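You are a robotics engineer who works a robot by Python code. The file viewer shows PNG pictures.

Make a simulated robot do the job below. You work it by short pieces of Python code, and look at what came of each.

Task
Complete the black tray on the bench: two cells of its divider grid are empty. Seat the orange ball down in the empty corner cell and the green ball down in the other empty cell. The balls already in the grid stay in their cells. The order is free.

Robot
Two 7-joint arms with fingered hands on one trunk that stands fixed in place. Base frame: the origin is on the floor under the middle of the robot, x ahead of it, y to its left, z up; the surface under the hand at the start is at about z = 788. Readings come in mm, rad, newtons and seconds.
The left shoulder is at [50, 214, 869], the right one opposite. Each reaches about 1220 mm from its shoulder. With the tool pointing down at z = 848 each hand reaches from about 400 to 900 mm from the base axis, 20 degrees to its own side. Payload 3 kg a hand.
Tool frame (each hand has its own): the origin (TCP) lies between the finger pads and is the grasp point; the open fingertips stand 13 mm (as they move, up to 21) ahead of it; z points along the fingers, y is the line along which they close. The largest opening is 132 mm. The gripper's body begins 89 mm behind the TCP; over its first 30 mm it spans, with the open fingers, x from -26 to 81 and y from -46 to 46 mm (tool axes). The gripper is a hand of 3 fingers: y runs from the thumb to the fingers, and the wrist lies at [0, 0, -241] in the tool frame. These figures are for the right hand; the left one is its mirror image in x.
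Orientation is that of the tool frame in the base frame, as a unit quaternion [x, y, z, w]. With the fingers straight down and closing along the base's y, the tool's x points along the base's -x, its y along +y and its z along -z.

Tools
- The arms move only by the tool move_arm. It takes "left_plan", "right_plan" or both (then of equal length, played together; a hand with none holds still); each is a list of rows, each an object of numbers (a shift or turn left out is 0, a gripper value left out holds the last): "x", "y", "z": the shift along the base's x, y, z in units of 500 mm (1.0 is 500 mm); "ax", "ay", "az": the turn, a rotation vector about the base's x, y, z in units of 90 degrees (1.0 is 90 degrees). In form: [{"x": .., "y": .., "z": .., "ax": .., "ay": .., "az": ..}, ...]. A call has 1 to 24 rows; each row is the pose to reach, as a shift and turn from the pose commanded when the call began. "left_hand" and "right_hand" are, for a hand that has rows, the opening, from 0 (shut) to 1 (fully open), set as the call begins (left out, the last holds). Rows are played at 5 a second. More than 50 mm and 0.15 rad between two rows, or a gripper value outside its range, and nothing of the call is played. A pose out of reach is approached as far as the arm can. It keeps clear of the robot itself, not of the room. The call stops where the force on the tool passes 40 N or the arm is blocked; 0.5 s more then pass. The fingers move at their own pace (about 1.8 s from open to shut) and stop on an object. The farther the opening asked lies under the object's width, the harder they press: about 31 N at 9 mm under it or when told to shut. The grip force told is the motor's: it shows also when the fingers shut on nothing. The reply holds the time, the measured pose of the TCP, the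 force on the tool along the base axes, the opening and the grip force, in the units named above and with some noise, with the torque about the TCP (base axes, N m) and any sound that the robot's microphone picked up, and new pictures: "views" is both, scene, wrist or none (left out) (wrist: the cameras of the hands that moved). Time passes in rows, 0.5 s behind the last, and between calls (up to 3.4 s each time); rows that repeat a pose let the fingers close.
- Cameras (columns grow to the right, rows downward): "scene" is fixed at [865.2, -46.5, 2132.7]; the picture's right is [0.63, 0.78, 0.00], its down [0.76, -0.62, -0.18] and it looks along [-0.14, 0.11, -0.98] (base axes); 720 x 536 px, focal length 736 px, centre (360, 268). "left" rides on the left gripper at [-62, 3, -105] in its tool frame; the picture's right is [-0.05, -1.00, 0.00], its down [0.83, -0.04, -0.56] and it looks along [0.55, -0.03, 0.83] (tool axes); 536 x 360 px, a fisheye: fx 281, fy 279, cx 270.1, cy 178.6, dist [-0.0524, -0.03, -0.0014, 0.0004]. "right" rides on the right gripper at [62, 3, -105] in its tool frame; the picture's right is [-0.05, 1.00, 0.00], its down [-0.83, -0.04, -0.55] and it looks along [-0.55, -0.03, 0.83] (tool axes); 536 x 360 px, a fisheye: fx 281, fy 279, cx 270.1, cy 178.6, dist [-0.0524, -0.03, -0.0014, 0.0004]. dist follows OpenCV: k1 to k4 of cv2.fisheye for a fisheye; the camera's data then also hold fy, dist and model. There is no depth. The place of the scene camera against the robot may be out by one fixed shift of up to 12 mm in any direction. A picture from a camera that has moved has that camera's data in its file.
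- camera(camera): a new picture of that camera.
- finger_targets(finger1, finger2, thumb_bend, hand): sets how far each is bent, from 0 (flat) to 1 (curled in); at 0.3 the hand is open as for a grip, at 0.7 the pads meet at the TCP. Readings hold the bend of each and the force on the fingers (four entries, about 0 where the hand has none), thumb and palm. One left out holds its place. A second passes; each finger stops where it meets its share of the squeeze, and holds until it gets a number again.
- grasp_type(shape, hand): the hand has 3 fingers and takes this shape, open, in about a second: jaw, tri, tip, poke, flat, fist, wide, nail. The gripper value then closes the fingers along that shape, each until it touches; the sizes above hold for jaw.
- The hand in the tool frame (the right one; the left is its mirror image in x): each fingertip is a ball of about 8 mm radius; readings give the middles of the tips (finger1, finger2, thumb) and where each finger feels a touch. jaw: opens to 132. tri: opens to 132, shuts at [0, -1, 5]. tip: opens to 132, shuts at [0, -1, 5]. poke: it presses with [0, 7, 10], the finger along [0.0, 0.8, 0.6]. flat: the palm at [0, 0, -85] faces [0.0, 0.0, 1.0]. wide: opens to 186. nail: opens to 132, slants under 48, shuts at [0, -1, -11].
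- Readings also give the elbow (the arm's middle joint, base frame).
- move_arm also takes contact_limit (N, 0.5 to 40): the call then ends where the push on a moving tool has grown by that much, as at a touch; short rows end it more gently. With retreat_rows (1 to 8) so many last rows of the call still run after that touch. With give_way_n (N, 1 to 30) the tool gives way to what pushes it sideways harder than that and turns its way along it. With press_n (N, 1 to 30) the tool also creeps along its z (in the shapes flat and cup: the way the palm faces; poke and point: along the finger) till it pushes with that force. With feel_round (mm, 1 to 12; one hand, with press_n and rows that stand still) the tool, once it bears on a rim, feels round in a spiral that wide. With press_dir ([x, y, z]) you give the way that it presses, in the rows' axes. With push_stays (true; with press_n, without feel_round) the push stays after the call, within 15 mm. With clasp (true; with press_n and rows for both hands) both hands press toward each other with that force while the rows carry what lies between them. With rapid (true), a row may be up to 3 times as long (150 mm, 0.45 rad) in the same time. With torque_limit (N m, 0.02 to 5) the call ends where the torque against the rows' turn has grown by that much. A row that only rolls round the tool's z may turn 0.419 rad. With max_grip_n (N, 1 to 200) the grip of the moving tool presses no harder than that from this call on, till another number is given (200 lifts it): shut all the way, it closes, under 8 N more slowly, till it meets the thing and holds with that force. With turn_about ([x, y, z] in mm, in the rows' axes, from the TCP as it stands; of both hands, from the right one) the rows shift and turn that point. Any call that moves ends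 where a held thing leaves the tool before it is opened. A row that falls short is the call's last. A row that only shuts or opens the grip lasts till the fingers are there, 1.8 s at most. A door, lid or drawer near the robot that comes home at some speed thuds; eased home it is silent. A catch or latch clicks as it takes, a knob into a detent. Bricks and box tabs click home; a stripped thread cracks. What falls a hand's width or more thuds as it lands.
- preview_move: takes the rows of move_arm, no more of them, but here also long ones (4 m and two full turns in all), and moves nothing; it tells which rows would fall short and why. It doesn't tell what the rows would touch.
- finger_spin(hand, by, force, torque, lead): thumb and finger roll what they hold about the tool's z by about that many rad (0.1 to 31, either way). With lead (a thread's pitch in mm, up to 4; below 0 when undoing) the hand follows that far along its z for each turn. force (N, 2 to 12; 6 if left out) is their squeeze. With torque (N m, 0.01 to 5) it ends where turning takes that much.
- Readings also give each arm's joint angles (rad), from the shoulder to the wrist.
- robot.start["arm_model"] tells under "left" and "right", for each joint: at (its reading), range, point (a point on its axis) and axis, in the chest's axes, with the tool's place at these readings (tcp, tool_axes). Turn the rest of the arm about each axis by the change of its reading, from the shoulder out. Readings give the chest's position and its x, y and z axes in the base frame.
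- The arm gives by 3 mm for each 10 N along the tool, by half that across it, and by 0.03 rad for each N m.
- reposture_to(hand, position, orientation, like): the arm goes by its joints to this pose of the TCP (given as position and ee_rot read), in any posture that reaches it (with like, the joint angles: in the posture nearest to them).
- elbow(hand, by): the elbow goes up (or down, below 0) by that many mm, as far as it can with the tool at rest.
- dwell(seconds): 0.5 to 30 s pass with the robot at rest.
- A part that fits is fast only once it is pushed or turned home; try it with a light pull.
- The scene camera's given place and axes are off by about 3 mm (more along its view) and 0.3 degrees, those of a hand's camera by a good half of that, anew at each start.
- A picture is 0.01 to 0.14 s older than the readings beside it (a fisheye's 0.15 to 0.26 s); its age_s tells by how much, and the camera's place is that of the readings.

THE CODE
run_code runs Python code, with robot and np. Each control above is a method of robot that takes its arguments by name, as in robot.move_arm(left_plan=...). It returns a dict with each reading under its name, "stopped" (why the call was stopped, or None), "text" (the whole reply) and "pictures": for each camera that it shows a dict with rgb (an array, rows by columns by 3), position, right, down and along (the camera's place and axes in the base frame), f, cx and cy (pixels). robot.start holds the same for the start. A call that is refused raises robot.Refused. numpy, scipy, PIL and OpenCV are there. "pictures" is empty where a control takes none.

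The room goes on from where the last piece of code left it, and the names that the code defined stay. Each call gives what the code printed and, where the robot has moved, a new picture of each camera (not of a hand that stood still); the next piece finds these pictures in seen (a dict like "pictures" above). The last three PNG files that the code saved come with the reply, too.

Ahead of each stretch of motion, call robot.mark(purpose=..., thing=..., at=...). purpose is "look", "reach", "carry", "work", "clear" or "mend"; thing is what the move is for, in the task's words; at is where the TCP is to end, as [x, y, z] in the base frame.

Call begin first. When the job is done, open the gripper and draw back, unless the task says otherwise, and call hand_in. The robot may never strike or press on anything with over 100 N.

Request:
begin()

```text
The code runs in /workdir/runs/start0.
t: 0.0
left_position: [583.5, 240.3, 1093.1]
left_ee_rot: [-0.037, 0.999, -0.001, 0.0]
left_ft_force: [0.1, -0.8, -0.5]
left_moment: [0.01, 0.02, 0.02]
left_width: 132.0
left_gripper_force: 0.0
left_shape: jaw
left_bend: [0.3, 0.3, 0.3]
left_finger forces: [0.1, 0.0, 0.0, 0.0, 0.0, 0.0]
left_fingertips: [[-12.2, 74.1, 4.9], [12.2, 74.1, 4.9], [0.5, -74.4, 4.2]]
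left_joint angles: [-0.042, 0.12, 0.063, 0.304, -0.119, 0.522, 1.642]
left_elbow: [341.4, 239.0, 1438.8]
right_position: [605.4, -174.1, 1075.7]
right_ee_rot: [-0.038, 0.999, 0.0, 0.0]
right_ft_force: [0.1, 0.6, 0.4]
right_moment: [0.01, 0.01, -0.03]
right_width: 131.7
right_gripper_force: 0.1
right_shape: jaw
right_bend: [0.3, 0.3, 0.3]
right_finger forces: [0.0, 0.0, 0.0, 0.1, 0.0, 0.0]
right_fingertips: [[13.0, 74.7, 5.5], [-11.8, 73.8, 5.1], [-0.1, -75.7, 3.8]]
right_joint angles: [-0.061, 0.143, -0.007, 0.291, 0.012, 0.517, -1.578]
right_elbow: [362.7, -190.8, 1425.9]
chest position: [-1.2, -0.6, 953.0]
chest axes: [[1.0, 0.0, 0.0], [0.0, 1.0, 0.0], [0.0, 0.0, 1.0]]
at 0 s; pictures: scene, right, left
```

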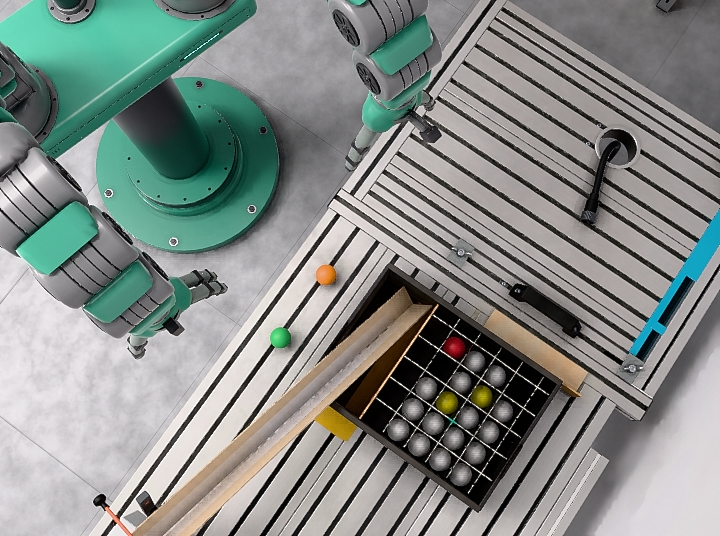

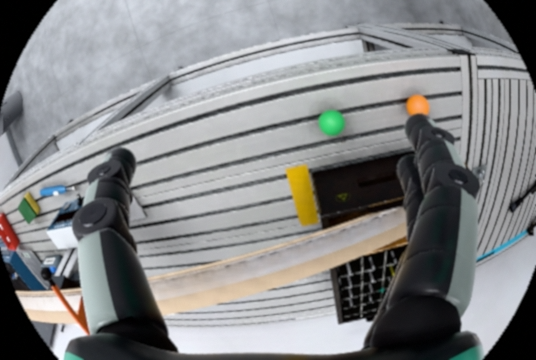

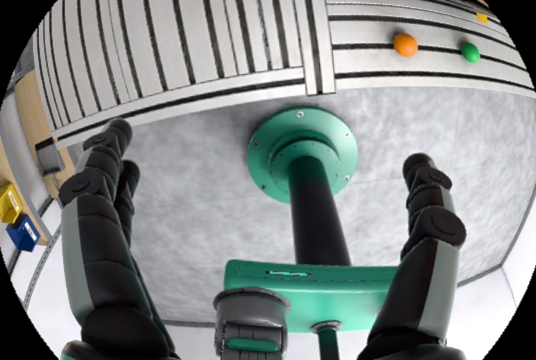

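```python
from PIL import Image
import cv2
P=robot.start['pictures']
for k,v in P.items():
    print(k,{a:(b if a!='rgb' else b.shape) for a,b in v.items()})
print(robot.start['arm_model'])
im=Image.fromarray(P['scene']['rgb'])
im.crop((300,240,600,530)).resize((1200,1160),Image.LANCZOS).save('a.png')
Image.fromarray(P['right']['rgb']).resize((1608,1080),Image.LANCZOS).save('b.png')
im.resize((1440,1072),Image.LANCZOS).save('c.png')
```

```text
scene {'position': array([ 865.2,  -46.5, 2132.7]), 'right': array([0.6288, 0.7776, 0.    ]), 'down': array([ 0.7646, -0.6182, -0.1823]), 'along': array([-0.1418,  0.1146, -0.9832]), 'f': 736.3, 'cx': 360.0, 'cy': 268.0, 'age_s': 0.132, 'rgb': (536, 720, 3)}
right {'position': array([ 544.7, -174.9, 1180.7]), 'right': array([-2.190e-02,  9.997e-01,  8.000e-04]), 'down': array([0.8322, 0.0177, 0.5542]), 'along': array([ 0.5541,  0.0128, -0.8324]), 'f': 281.0, 'cx': 270.1, 'cy': 178.6, 'fy': 279.0, 'dist': array([-0.0524, -0.03  , -0.0014,  0.0004]), 'model': 'fisheye', 'age_s': 0.218, 'rgb': (360, 536, 3)}
left {'position': array([ 643.2,  247.7, 1197. ]), 'right': array([ 0.1262, -0.992 , -0.0016]), 'down': array([-0.825 , -0.1058,  0.5552]), 'along': array([-0.5509, -0.0687, -0.8317]), 'f': 281.0, 'cx': 270.1, 'cy': 178.6, 'fy': 279.0, 'dist': array([-0.0524, -0.03  , -0.0014,  0.0004]), 'model': 'fisheye', 'age_s': 0.188, 'rgb': (360, 536, 3)}
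{'left': {'at': [-0.04171, 0.11956, 0.06301, 0.30351, -0.11798, 0.5222, 1.64305], 'range': [[-2.46091, 2.46091], [-0.41888, 0.64577], [-0.62832, 0.62832], [-0.29671, 0.64577], [-2.86234, 2.86234], [-0.68068, 0.68068], [-3.00197, 3.00197]], 'point': [[50.0, 213.8, -85.0], [77.0, 212.6, 148.8], [130.3, 215.2, 290.6], [338.6, 238.8, 484.9], [414.3, 239.0, 484.6], [583.0, 239.4, 380.5], [583.0, 239.4, 320.5]], 'axis': [[0.0, 0.0, 1.0], [0.125, 2.9974, 0.0], [-1.871, 0.078, 0.7023], [-0.0111, 3.9722, -0.4709], [-1.0, -0.0023, 0.0045], [-0.0068, 3.0, -0.0002], [0.0003, 0.0001, 1.0]], 'slides': [False, False, False, False, False, False, False], 'tcp': [582.9, 239.3, 139.2], 'tool_axes': [[-0.9972, -0.0744, 0.0003], [-0.0744, 0.9972, 0.0], [-0.0003, -0.0001, -1.0]]}, 'right': {'at': [-0.06178, 0.14277, -0.00681, 0.29147, 0.01257, 0.51592, -1.57795], 'range': [[-2.46091, 2.46091], [-0.41888, 0.64577], [-0.62832, 0.62832], [-0.29671, 0.64577], [-2.86234, 2.86234], [-0.68068, 0.68068], [-3.00197, 3.00197]], 'point': [[50.0, -213.7, -85.0], [82.1, -211.8, 147.7], [144.8, -207.4, 285.5], [362.8, -190.3, 471.7], [438.4, -185.2, 469.9], [605.8, -173.9, 363.6], [605.8, -173.9, 303.6]], 'axis': [[0.0, 0.0, -1.0], [-0.1854, 2.9943, 0.0], [1.8159, 0.1125, -0.8305], [-0.2698, 3.9906, -0.0496], [0.9975, 0.0672, -0.0232], [-0.2015, 2.9932, 0.0005], [-0.0003, 0.0001, -1.0]], 'slides': [False, False, False, False, False, False, False], 'tcp': [605.7, -173.9, 122.3], 'tool_axes': [[-0.9972, -0.0743, 0.0003], [-0.0743, 0.9972, 0.0002], [-0.0003, 0.0001, -1.0]]}}
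at 0 s; pictures: a.png, b.png, c.png
```

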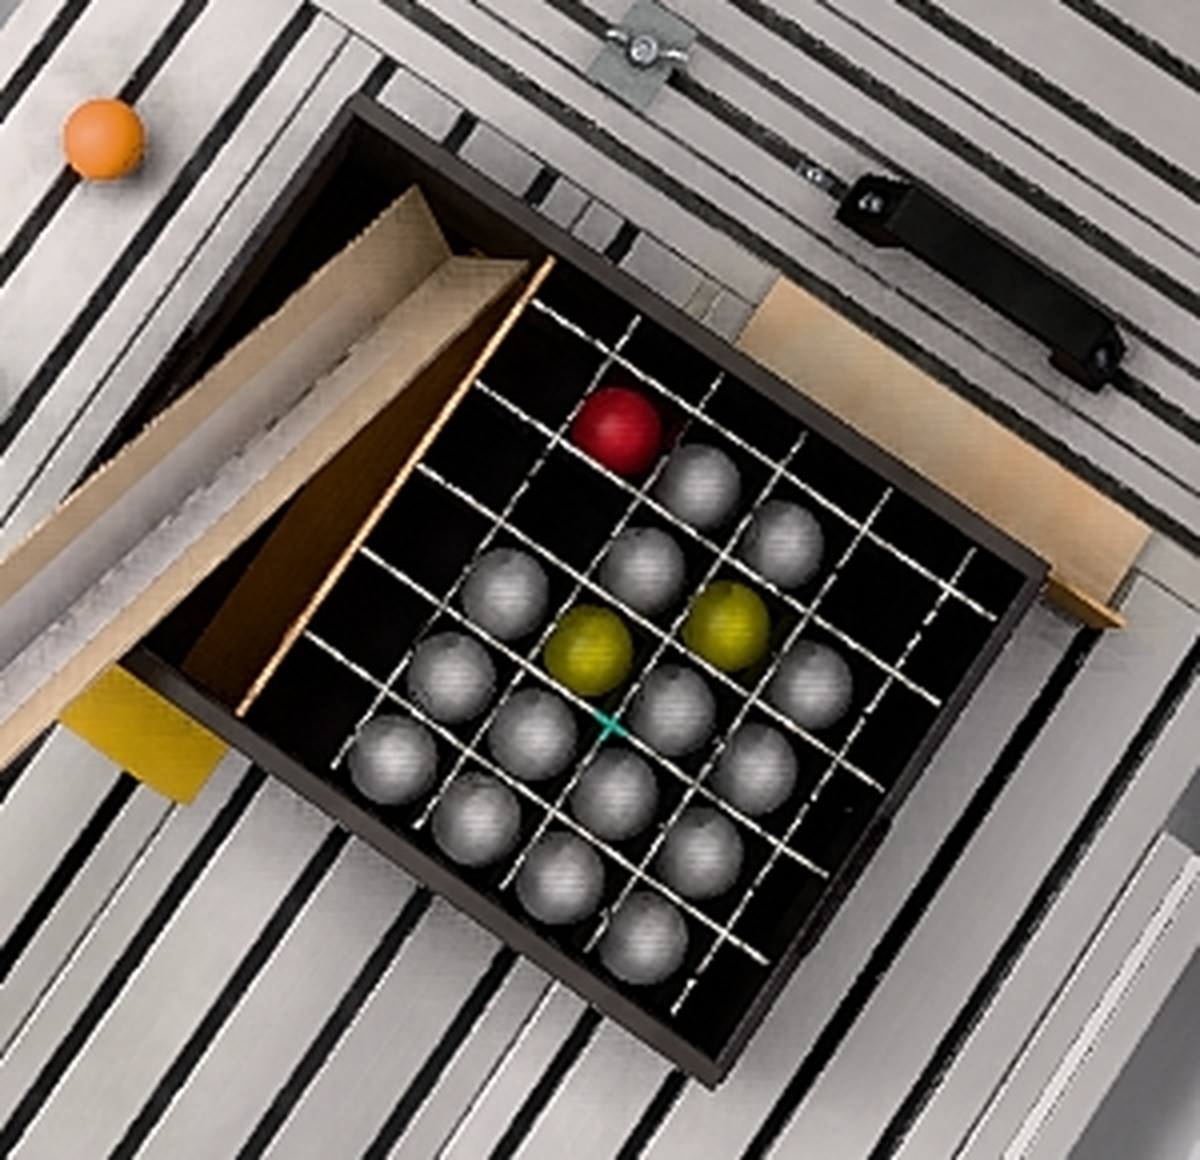

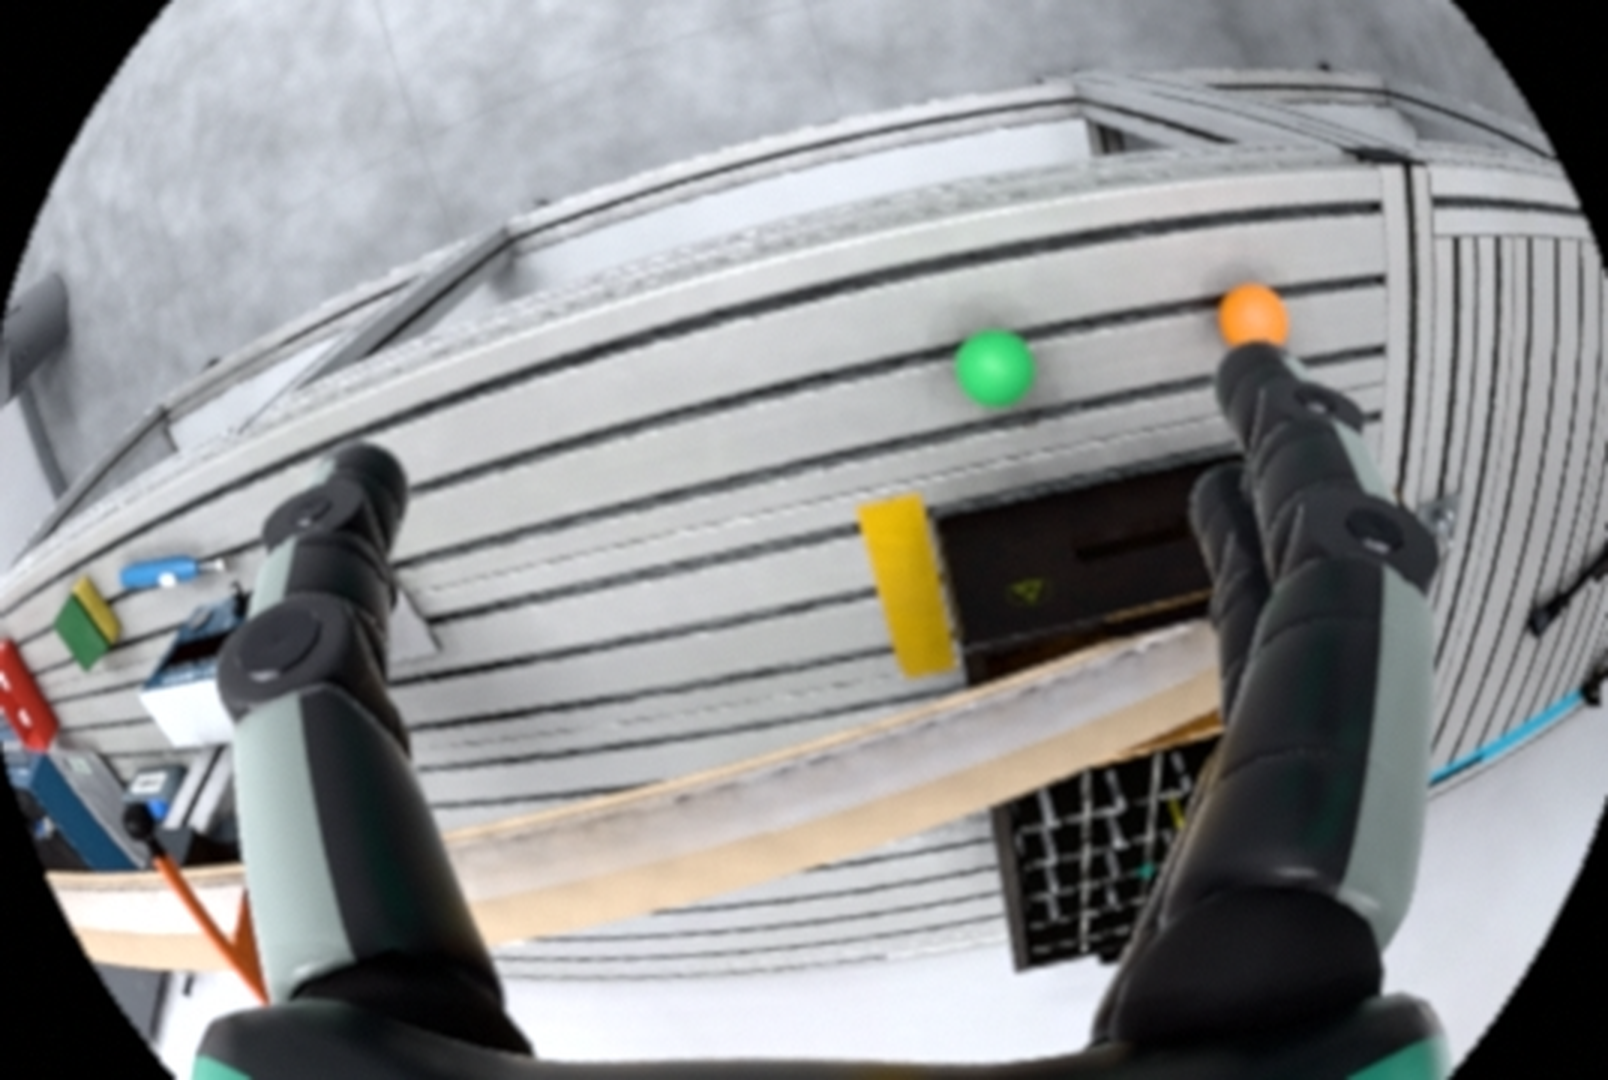

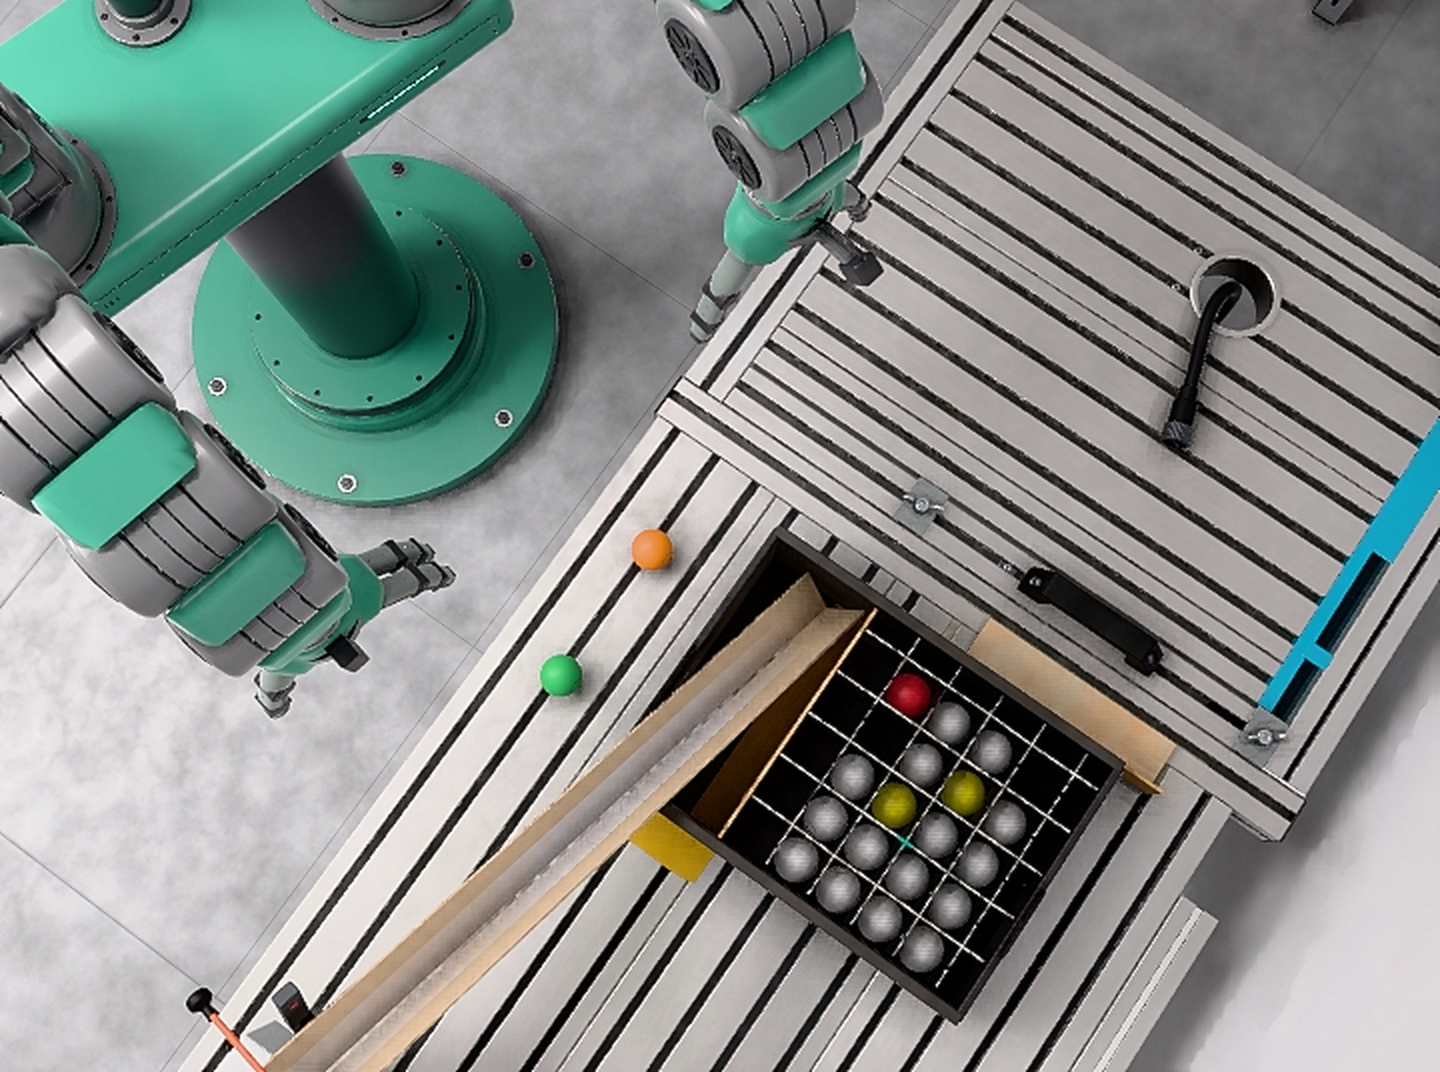

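```python
def ray(c,u,v):
    if c.get('model')=='fisheye':
        K=np.array([[c['f'],0,c['cx']],[0,c['fy'],c['cy']],[0,0,1.]])
        p=cv2.fisheye.undistortPoints(np.array([[[u,v]]],float),K,np.array(c['dist'],float))[0,0]
    else:
        p=[(u-c['cx'])/c['f'],(v-c['cy'])/c['f']]
    d=np.array(c['right'])*p[0]+np.array(c['down'])*p[1]+np.array(c['along'])
    return np.array(c['position'],float),d/np.linalg.norm(d)
def proj(c,X):
    X=np.atleast_2d(np.array(X,float))-c['position']
    Y=np.stack([X@c['right'],X@c['down'],X@c['along']],1)
    if c.get('model')=='fisheye':
        r=np.hypot(Y[:,0],Y[:,1]);th=np.arctan2(r,Y[:,2]);k=c['dist']
        td=th*(1+k[0]*th**2+k[1]*th**4+k[2]*th**6+k[3]*th**8)
        return np.stack([c['cx']+c['f']*td*Y[:,0]/r,c['cy']+c['fy']*td*Y[:,1]/r],1)
    return np.stack([c['cx']+c['f']*Y[:,0]/Y[:,2],c['cy']+c['f']*Y[:,1]/Y[:,2]],1)
def onz(c,u,v,z):
    o,d=ray(c,u,v);return o+d*(z-o[2])/d[2]
def tri(rs):
    A=np.zeros((3,3));b=np.zeros(3)
    for o,d in rs:
        M=np.eye(3)-np.outer(d,d);A+=M;b+=M@o
    X=np.linalg.solve(A,b)
    return X,[np.linalg.norm((np.eye(3)-np.outer(d,d))@(X-o)) for o,d in rs]
def blob(c,col):
    h=cv2.cvtColor(c['rgb'],cv2.COLOR_RGB2HSV)
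    lo,hi={'o':((5,130,130),(19,255,255)),'g':((55,110,70),(75,255,255))}[col]
    m=cv2.inRange(h,lo,hi)
    n,l,st,ce=cv2.connectedComponentsWithStats(m)
    return [(ce[i].round(1),st[i]) for i in range(1,n) if st[i][4]>100]
np.set_printoptions(precision=1,suppress=True)
for k in P:
    for col in 'og': print(k,col,blob(P[k],col))
def crop(c,box,s,name,gam=1):
    a=c['rgb'].astype(float)/255
    a=(a**gam*255).astype(np.uint8)
    Image.fromarray(a).crop(box).resize(((box[2]-box[0])*s,(box[3]-box[1])*s),Image.BICUBIC).save(name)
crop(P['right'],(270,130,450,340),6,'a.png',0.55)
crop(P['scene'],(300,240,600,530),4,'b.png',0.45)
crop(P['left'],(330,0,536,120),6,'c.png',0.8)
```

```text
scene o [(array([325.6, 274.5]), array([316, 265,  20,  20, 318], dtype=int32))]
scene g [(array([280.1, 337.4]), array([270, 327,  21,  21, 325], dtype=int32))]
right o [(array([416.8, 104.9]), array([406,  95,  23,  20, 371], dtype=int32)), (array([ 73.9, 310.6]), array([ 53, 286,  36,  47, 298], dtype=int32))]
right g [(array([331.2, 122.1]), array([318, 110,  27,  25, 523], dtype=int32)), (array([ 26. , 210.4]), array([ 21, 201,  12,  20, 127], dtype=int32))]
left o [(array([405.7,  45.4]), array([395,  35,  23,  22, 376], dtype=int32))]
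left g [(array([470.7,  52.9]), array([463,  43,  18,  20, 235], dtype=int32))]
at 0 s; pictures: a.png, b.png, c.png
```

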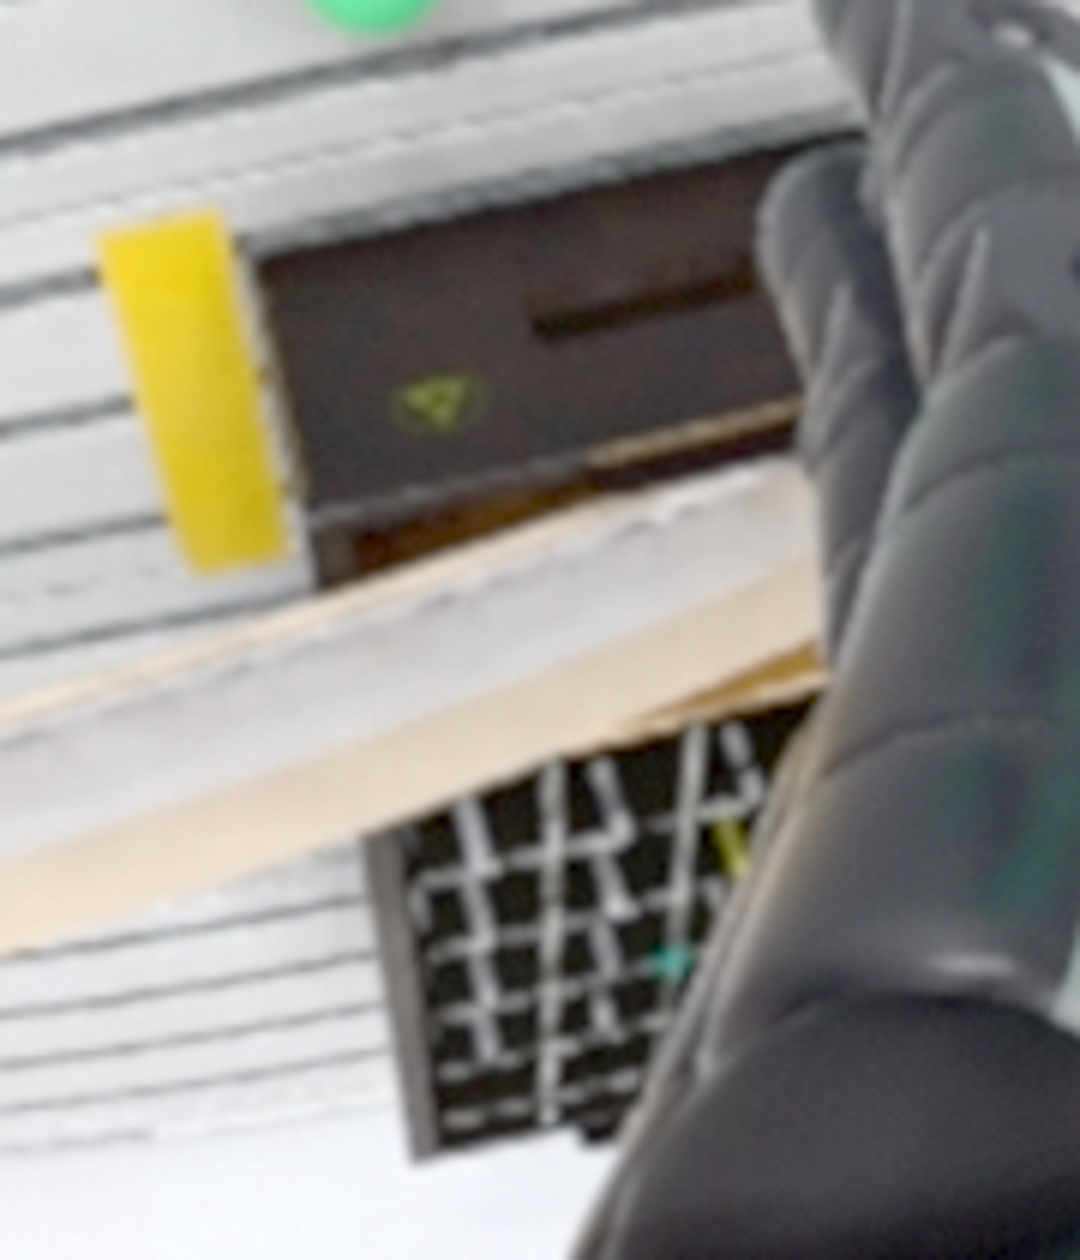

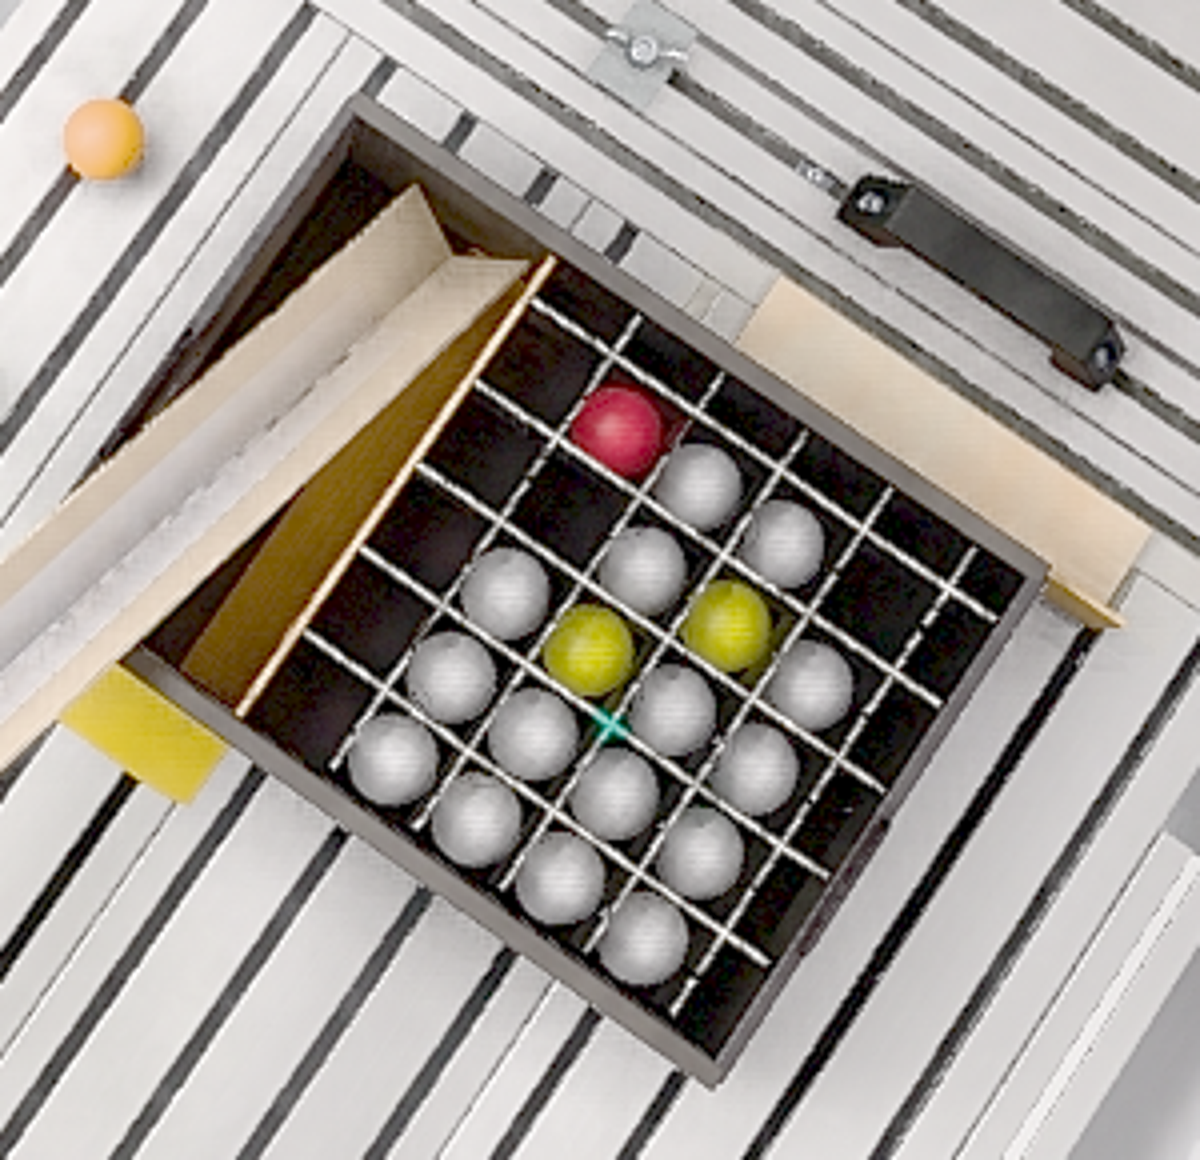

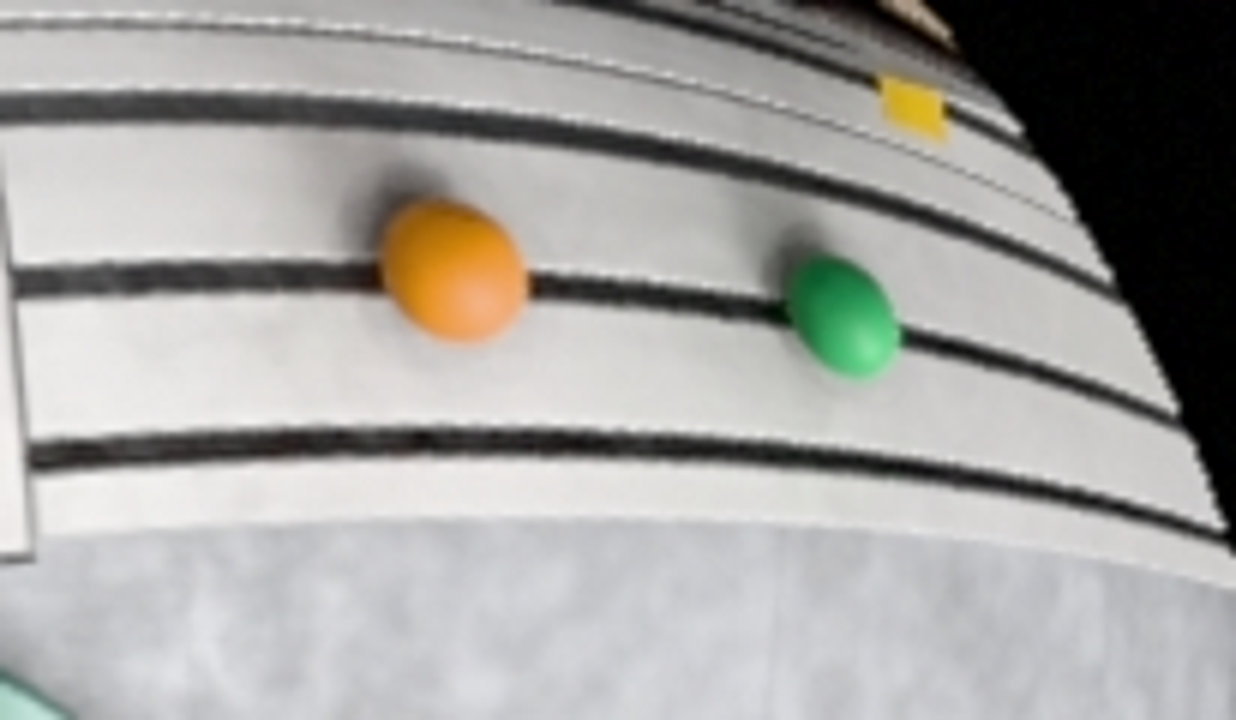

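```python
S,R,L=P['scene'],P['right'],P['left']
for nm,s,r,l in [('o',(325.6,274.5),(417.4,106),(405.3,44.7)),('g',(280.1,337.4),(331.3,122.3),(470.2,52.4))]:
    print(nm,tri([ray(S,*s),ray(R,*r),ray(L,*l)]),tri([ray(R,*r),ray(L,*l)]),tri([ray(S,*s),ray(R,*r)]))
sc=lambda u,v:(300+(u+.5)/4-.5,240+(v+.5)/4-.5)
rc=lambda u,v:(270+(u+.5)/6-.5,130+(v+.5)/6-.5)
for nm,s,r in [('cross',(610,724),(671,960)),('rimfar',(712,1088),(414,1163)),('rimnear',(118,660),(308,522)),('yellow',(190,805),(195,575))]:
    print(nm,tri([ray(S,*sc(*s)),ray(R,*rc(*r))]))
```

```text
o (array([648.1,  50.8, 817. ]), [np.float64(2.578320534313626), np.float64(1.5764110980734223), np.float64(1.4289880993962611)]) (array([649.6,  51. , 815.6]), [np.float64(0.32061548573717863), np.float64(0.3206154857375083)]) (array([647.4,  49.4, 820.1]), [np.float64(1.741794153159914), np.float64(1.7417941531599401)])
g (array([686.5, -83.8, 818. ]), [np.float64(2.646580977359309), np.float64(2.1479887656684813), np.float64(1.4437736304134254)]) (array([688.3, -84.5, 815.9]), [np.float64(0.722534176483027), np.float64(0.7225341764830984)]) (array([685.4, -84.8, 823.1]), [np.float64(1.786081534158842), np.float64(1.7860815341588212)])
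cross (array([980.6,  52. , 907.4]), [np.float64(2.189503972166722), np.float64(2.1895039721668614)])
rimfar (array([1113.7,   -7.6,  909.5]), [np.float64(1.3567847857704272), np.float64(1.356784785770557)])
rimnear (array([832.3, -88.1, 854.2]), [np.float64(0.4898845724531517), np.float64(0.4898845724531214)])
yellow (array([ 900.3, -105.6,  801.8]), [np.float64(1.8764952408206215), np.float64(1.8764952408204862)])
at 0 s; pictures: none, as the robot has not moved
```

```python
for nm,s in dict(c1=(358,93),c2=(1050,567),c3=(712,1088),c4=(118,660),corner=(876,595),edge=(570,508),p1=(553,258),p2=(241,715),ch1=(415,185),ch2=(530,262),ch3=(452,256)).items():
    print(nm,onz(S,*sc(*s),907))
print(onz(R,*rc(308,522),907),onz(R,*rc(255,265),799),onz(R,*rc(414,1163),907))
imgs=[robot.camera(camera='scene')['pictures']['scene']['rgb'].astype(float) for i in range(6)]
Sm=dict(S);Sm['rgb']=np.mean(imgs,0).astype(np.uint8)
imgs=[robot.camera(camera='right')['pictures']['right']['rgb'].astype(float) for i in range(6)]
Rm=dict(R);Rm['rgb']=np.mean(imgs,0).astype(np.uint8)
crop(Sm,(400,290,570,440),8,'a.png',0.5)
crop(Rm,(320,230,420,330),12,'b.png',0.6)
crop(Sm,(60,250,460,536),4,'c.png',0.8)
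```

```text
c1 [712.6 140.3 907. ]
c2 [1045.2  235.8  907. ]
c3 [1113.8   -6.2  907. ]
c4 [833.5 -85.9 907. ]
corner [1008.8  172.6  907. ]
edge [902.6  97.7 907. ]
p1 [818.5 159.2 907. ]
p2 [882.3 -60.7 907. ]
ch1 [758.2 133.9 907. ]
ch2 [813.8 150.6 907. ]
ch3 [791.2 126.8 907. ]
[ 785.9 -102.5  907. ] [ 787.8 -100.9  799. ] [1119.4   -7.4  907. ]
at 0 s; pictures: a.png, b.png, c.png
```

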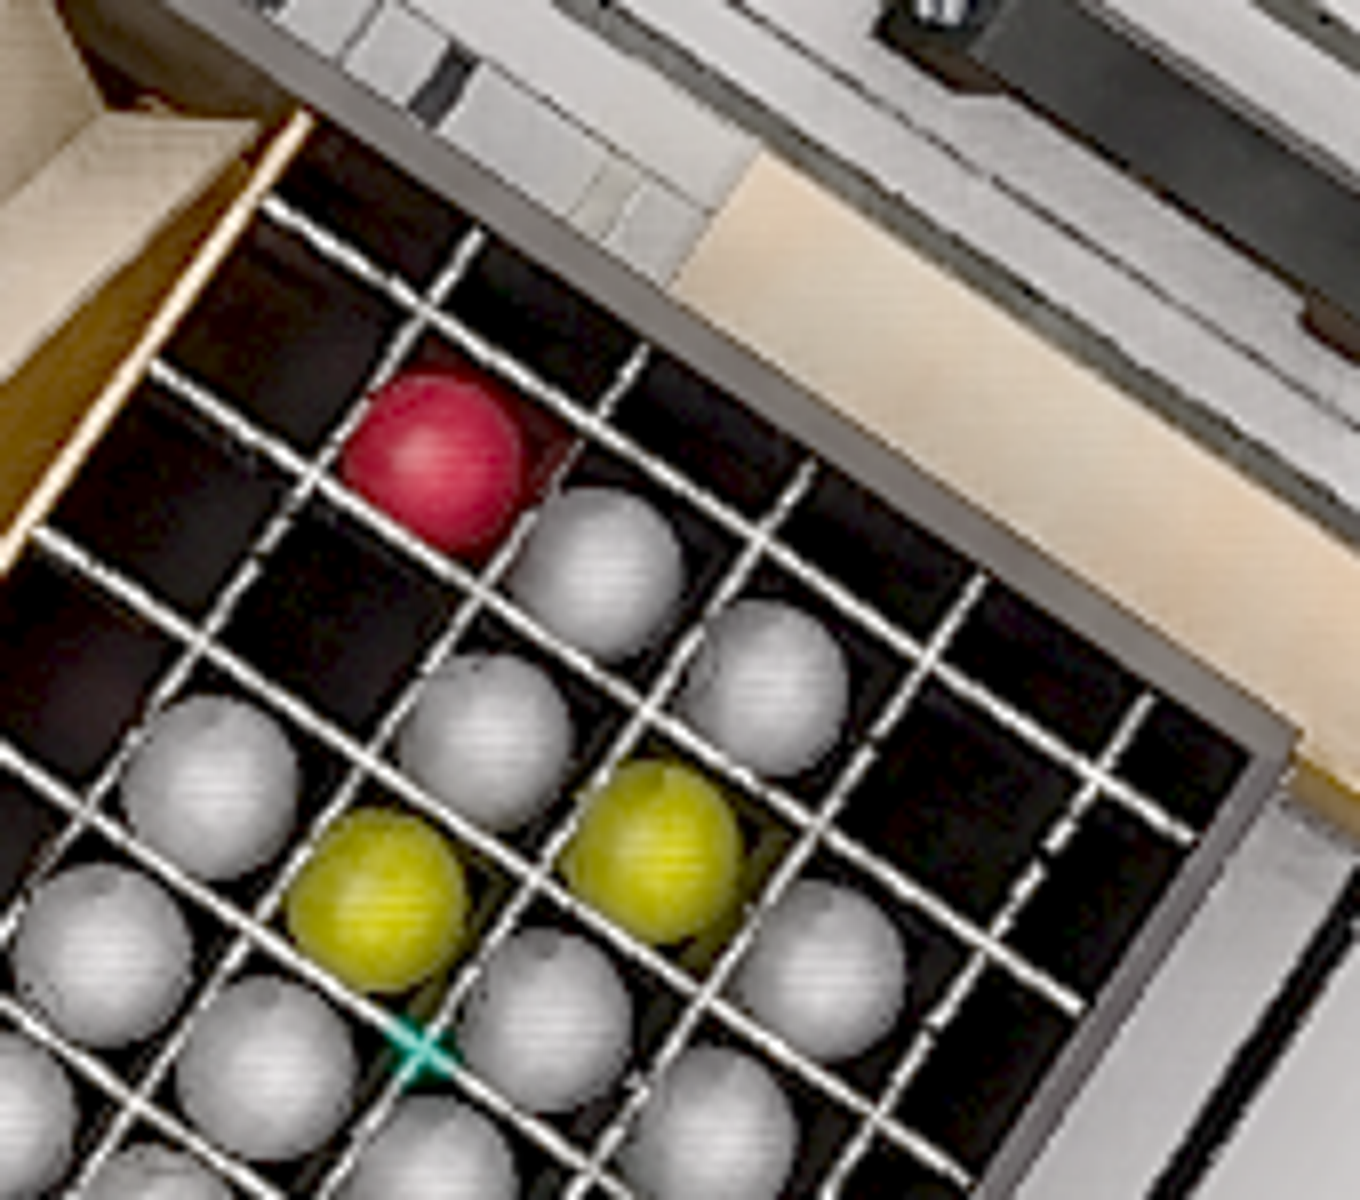

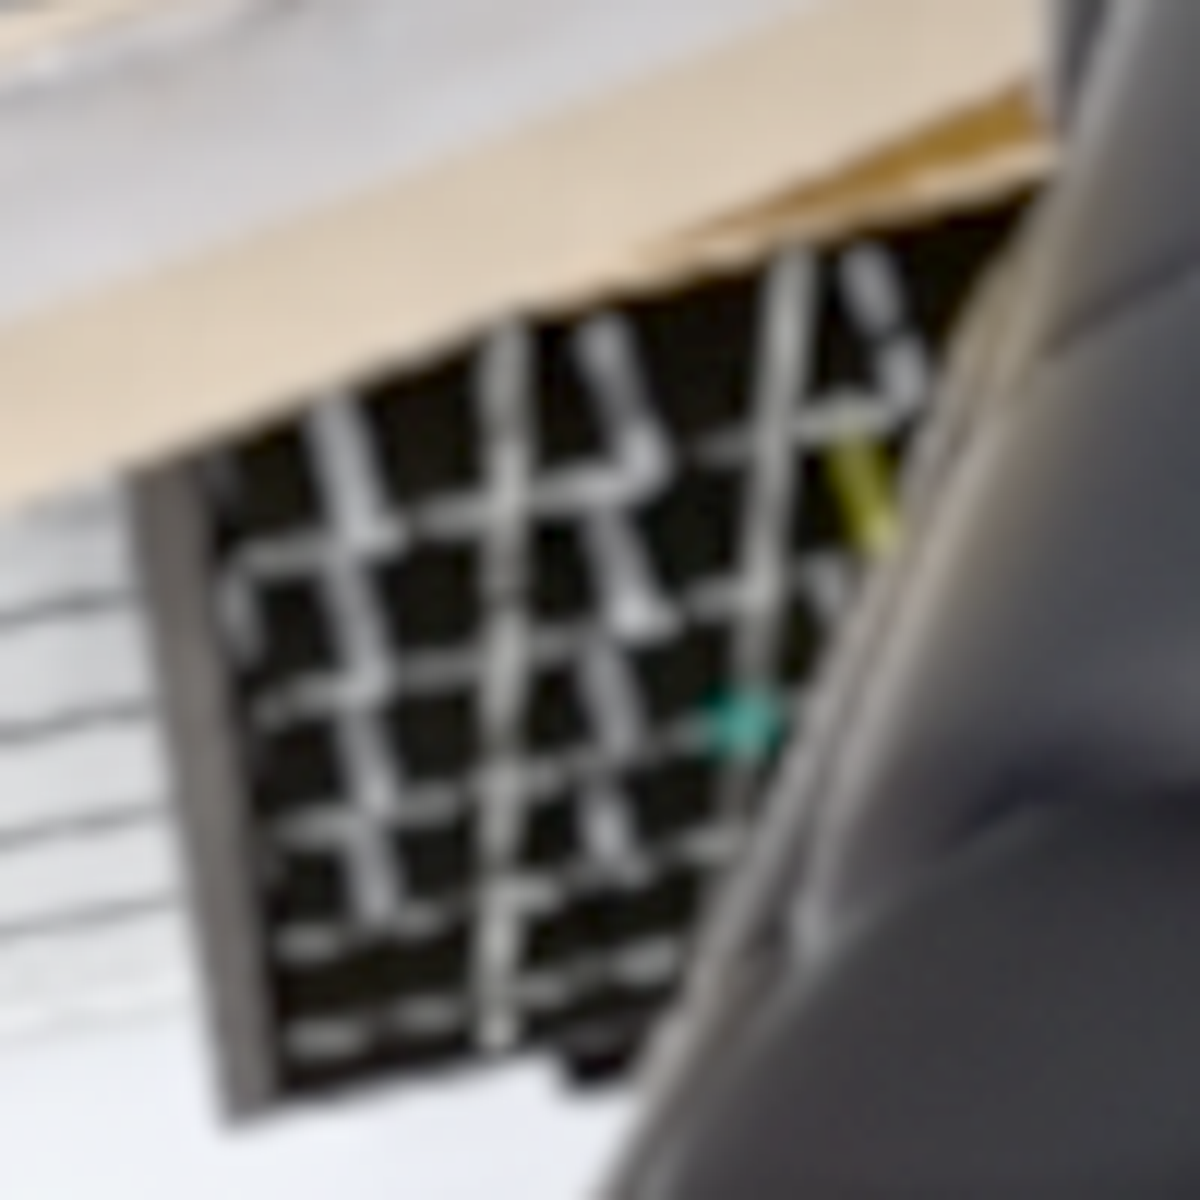

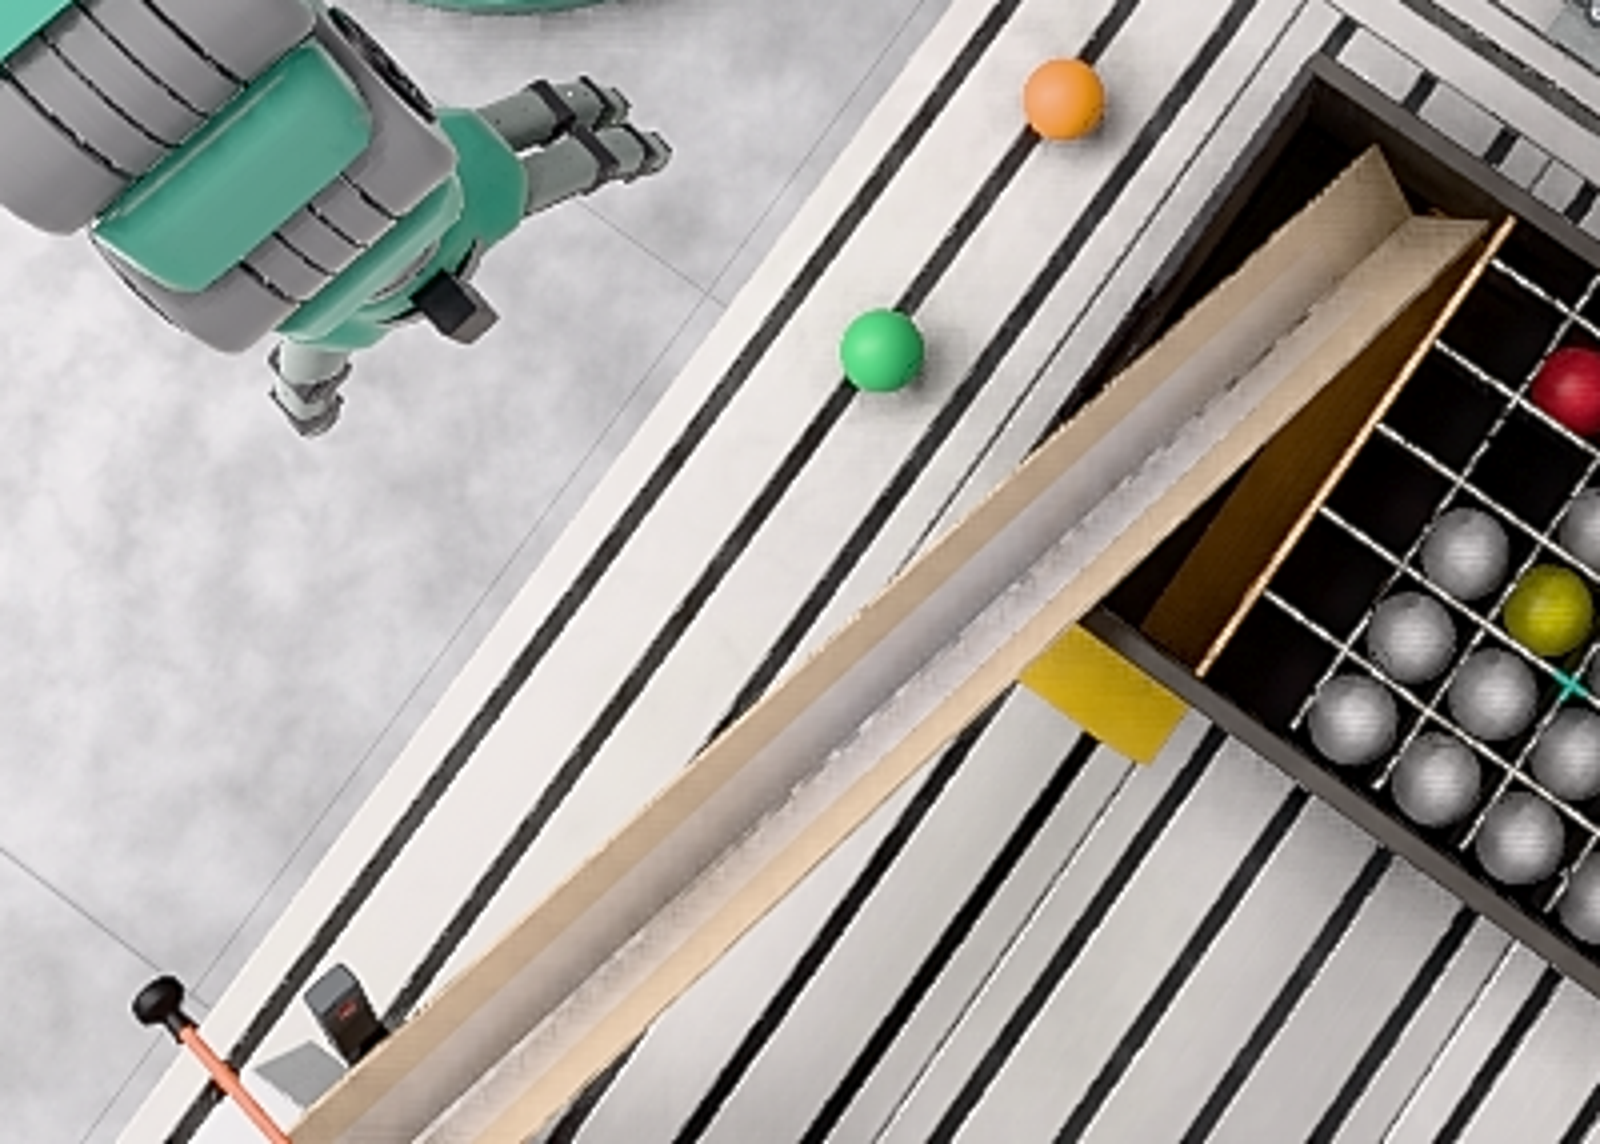

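```python
from scipy.spatial.transform import Rotation as Ro
cc=lambda u,v:(60+(u+.5)/4-.5,250+(v+.5)/4-.5)
bb=lambda u,v:((u+.5)/3-.5,(v+.5)/3-.5)
def plane(c,p,q):
    o,a=ray(c,*p);o,b=ray(c,*q);n=np.cross(a,b);return o,n/np.linalg.norm(n)
def hit(pl,r):
    o,n=pl;p,d=r;return p+d*((o-p)@n)/(d@n)
near=plane(S,cc(1380,147),cc(290,1135));far=plane(S,cc(1487,222),cc(522,1142))
for p in [(450,835),(700,770),(960,688),(1200,597)]: print('near',hit(near,ray(R,*bb(*p))))
for p in [(490,945),(750,880),(1000,800),(1200,715)]: print('far',hit(far,ray(R,*bb(*p))))
def row(p0,q0,p,q):
    d=(np.array(p,float)-p0)/500; r=(q*q0.inv()).as_rotvec()/(np.pi/2)
    return dict(x=d[0],y=d[1],z=d[2],ax=r[0],ay=r[1],az=r[2])
DOWN=Ro.from_quat([0,1,0,0])
def ori(yaw,tilt): return Ro.from_euler('z',yaw,degrees=True)*Ro.from_euler('y',-tilt,degrees=True)*DOWN
st=robot.start
pl0=np.array(st['left_position']);ql0=Ro.from_quat(st['left_ee_rot'])
pr0=np.array(st['right_position']);qr0=Ro.from_quat(st['right_ee_rot'])
print(ori(16,20).as_matrix().round(2).tolist())
for t in (0,10,15,20,25):
    r=robot.preview_move(left_plan=[row(pl0,ql0,(649,51,821),ori(16,t)),row(pl0,ql0,(649,51,980),ori(16,t)),row(pl0,ql0,(1009,173,980),ori(16,t)),row(pl0,ql0,(1009,173,920),ori(16,t))])
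    print('L',t,r['text'])
    r=robot.preview_move(right_plan=[row(pr0,qr0,(687,-84,821),ori(16,t)),row(pr0,qr0,(687,-84,1000),ori(16,t)),row(pr0,qr0,(902,98,1000),ori(16,t)),row(pr0,qr0,(902,98,920),ori(16,t))])
    print('R',t,r['text'])
```

```text
near [ 793.8 -304.6 1013.8]
near [ 785.6 -210.9  977.8]
near [ 776.9 -110.   940.2]
near [766.2  14.1 893.9]
far [ 851.5 -301.1 1031.2]
far [ 842.  -193.4  991.1]
far [832.6 -85.6 955.5]
far [822.9  24.9 917.8]
[[-0.9, -0.28, 0.33], [-0.26, 0.96, 0.09], [-0.34, 0.0, -0.94]]
L 0 left hand would fall short: row 3, 4 (row 3: joint 6 at its end (1 is at the shoulder); short by 219.0 mm and 0.0 rad; no clear posture reaches the last pose from here)
left fingertips at the last pose, as now bent (base frame): [[1000.0, 246.0, 915.0], [976.0, 240.0, 915.0], [1029.0, 100.0, 916.0]]
R 0 right hand would fall short: row 3, 4 (row 3: joint 6 at its end (1 is at the shoulder); short by 166.0 mm and 0.0 rad; no clear posture reaches the last pose from here; it does with the tool turned by [0.14, -0.506, 0.0] rad about the base axes)
right fingertips at the last pose, as now bent (base frame): [[871.0, 166.0, 915.0], [894.0, 173.0, 915.0], [923.0, 26.0, 916.0]]
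L 10 left hand would fall short: row 3, 4 (row 3: joint 6 at its end (1 is at the shoulder); short by 161.0 mm and 0.0 rad; no clear posture reaches the last pose from here; it does with the tool turned by [0.14, -0.506, 0.0] rad about the base axes)
left fingertips at the last pose, as now bent (base frame): [[1000.0, 247.0, 917.0], [977.0, 240.0, 913.0], [1030.0, 100.0, 916.0]]
R 10 right hand would fall short: row 3, 4 (row 3: joint 6 at its end (1 is at the shoulder); short by 103.0 mm and 0.0 rad; no clear posture reaches the last pose from here; it does with the tool turned by [0.07, -0.244, 0.0] rad about the base axes)
right fingertips at the last pose, as now bent (base frame): [[872.0, 166.0, 913.0], [894.0, 173.0, 917.0], [924.0, 26.0, 916.0]]
L 15 left hand would fall short: row 3, 4 (row 3: the arm can't take that pose from this posture; short by 134.0 mm and 0.0 rad; no clear posture reaches the last pose from here; it does with the tool turned by [0.14, -0.506, 0.0] rad about the base axes)
left fingertips at the last pose, as now bent (base frame): [[1000.0, 247.0, 918.0], [978.0, 240.0, 912.0], [1030.0, 100.0, 916.0]]
R 15 right hand would fall short: row 3, 4 (row 3: the arm can't take that pose from this posture; short by 75.0 mm and 0.0 rad; no clear posture reaches the last pose from here; it does with the tool turned by [0.227, -0.122, 0.052] rad about the base axes)
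right fingertips at the last pose, as now bent (base frame): [[872.0, 167.0, 912.0], [894.0, 173.0, 919.0], [924.0, 26.0, 916.0]]
L 20 left hand would fall short: row 3, 4 (row 3: the arm can't take that pose from this posture; short by 107.0 mm and 0.0 rad; no clear posture reaches the last pose from here; it does with the tool turned by [0.14, -0.506, 0.0] rad about the base axes)
left fingertips at the last pose, as now bent (base frame): [[1000.0, 247.0, 919.0], [979.0, 241.0, 911.0], [1031.0, 100.0, 916.0]]
R 20 right hand would fall short: row 3, 4 (row 3: the arm can't take that pose from this posture; short by 47.0 mm and 0.0 rad; no clear posture reaches the last pose from here; it does with the tool turned by [0.209, -0.122, 0.07] rad about the base axes)
right fingertips at the last pose, as now bent (base frame): [[873.0, 167.0, 912.0], [895.0, 173.0, 920.0], [924.0, 26.0, 916.0]]
L 25 left hand would fall short: row 3, 4 (row 3: the arm can't take that pose from this posture; short by 79.0 mm and 0.0 rad; no clear posture reaches the last pose from here; it does with the tool turned by [0.07, -0.244, 0.0] rad about the base axes)
left fingertips at the last pose, as now bent (base frame): [[1000.0, 247.0, 920.0], [980.0, 241.0, 910.0], [1031.0, 100.0, 916.0]]
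R 25 right hand would fall short: row 3, 4 (row 3: the arm can't take that pose from this posture; short by 20.0 mm and 0.0 rad; another posture of the arm reaches the last pose)
right fingertips at the last pose, as now bent (base frame): [[874.0, 167.0, 911.0], [895.0, 173.0, 921.0], [925.0, 27.0, 917.0]]
at 0 s; pictures: scene
```

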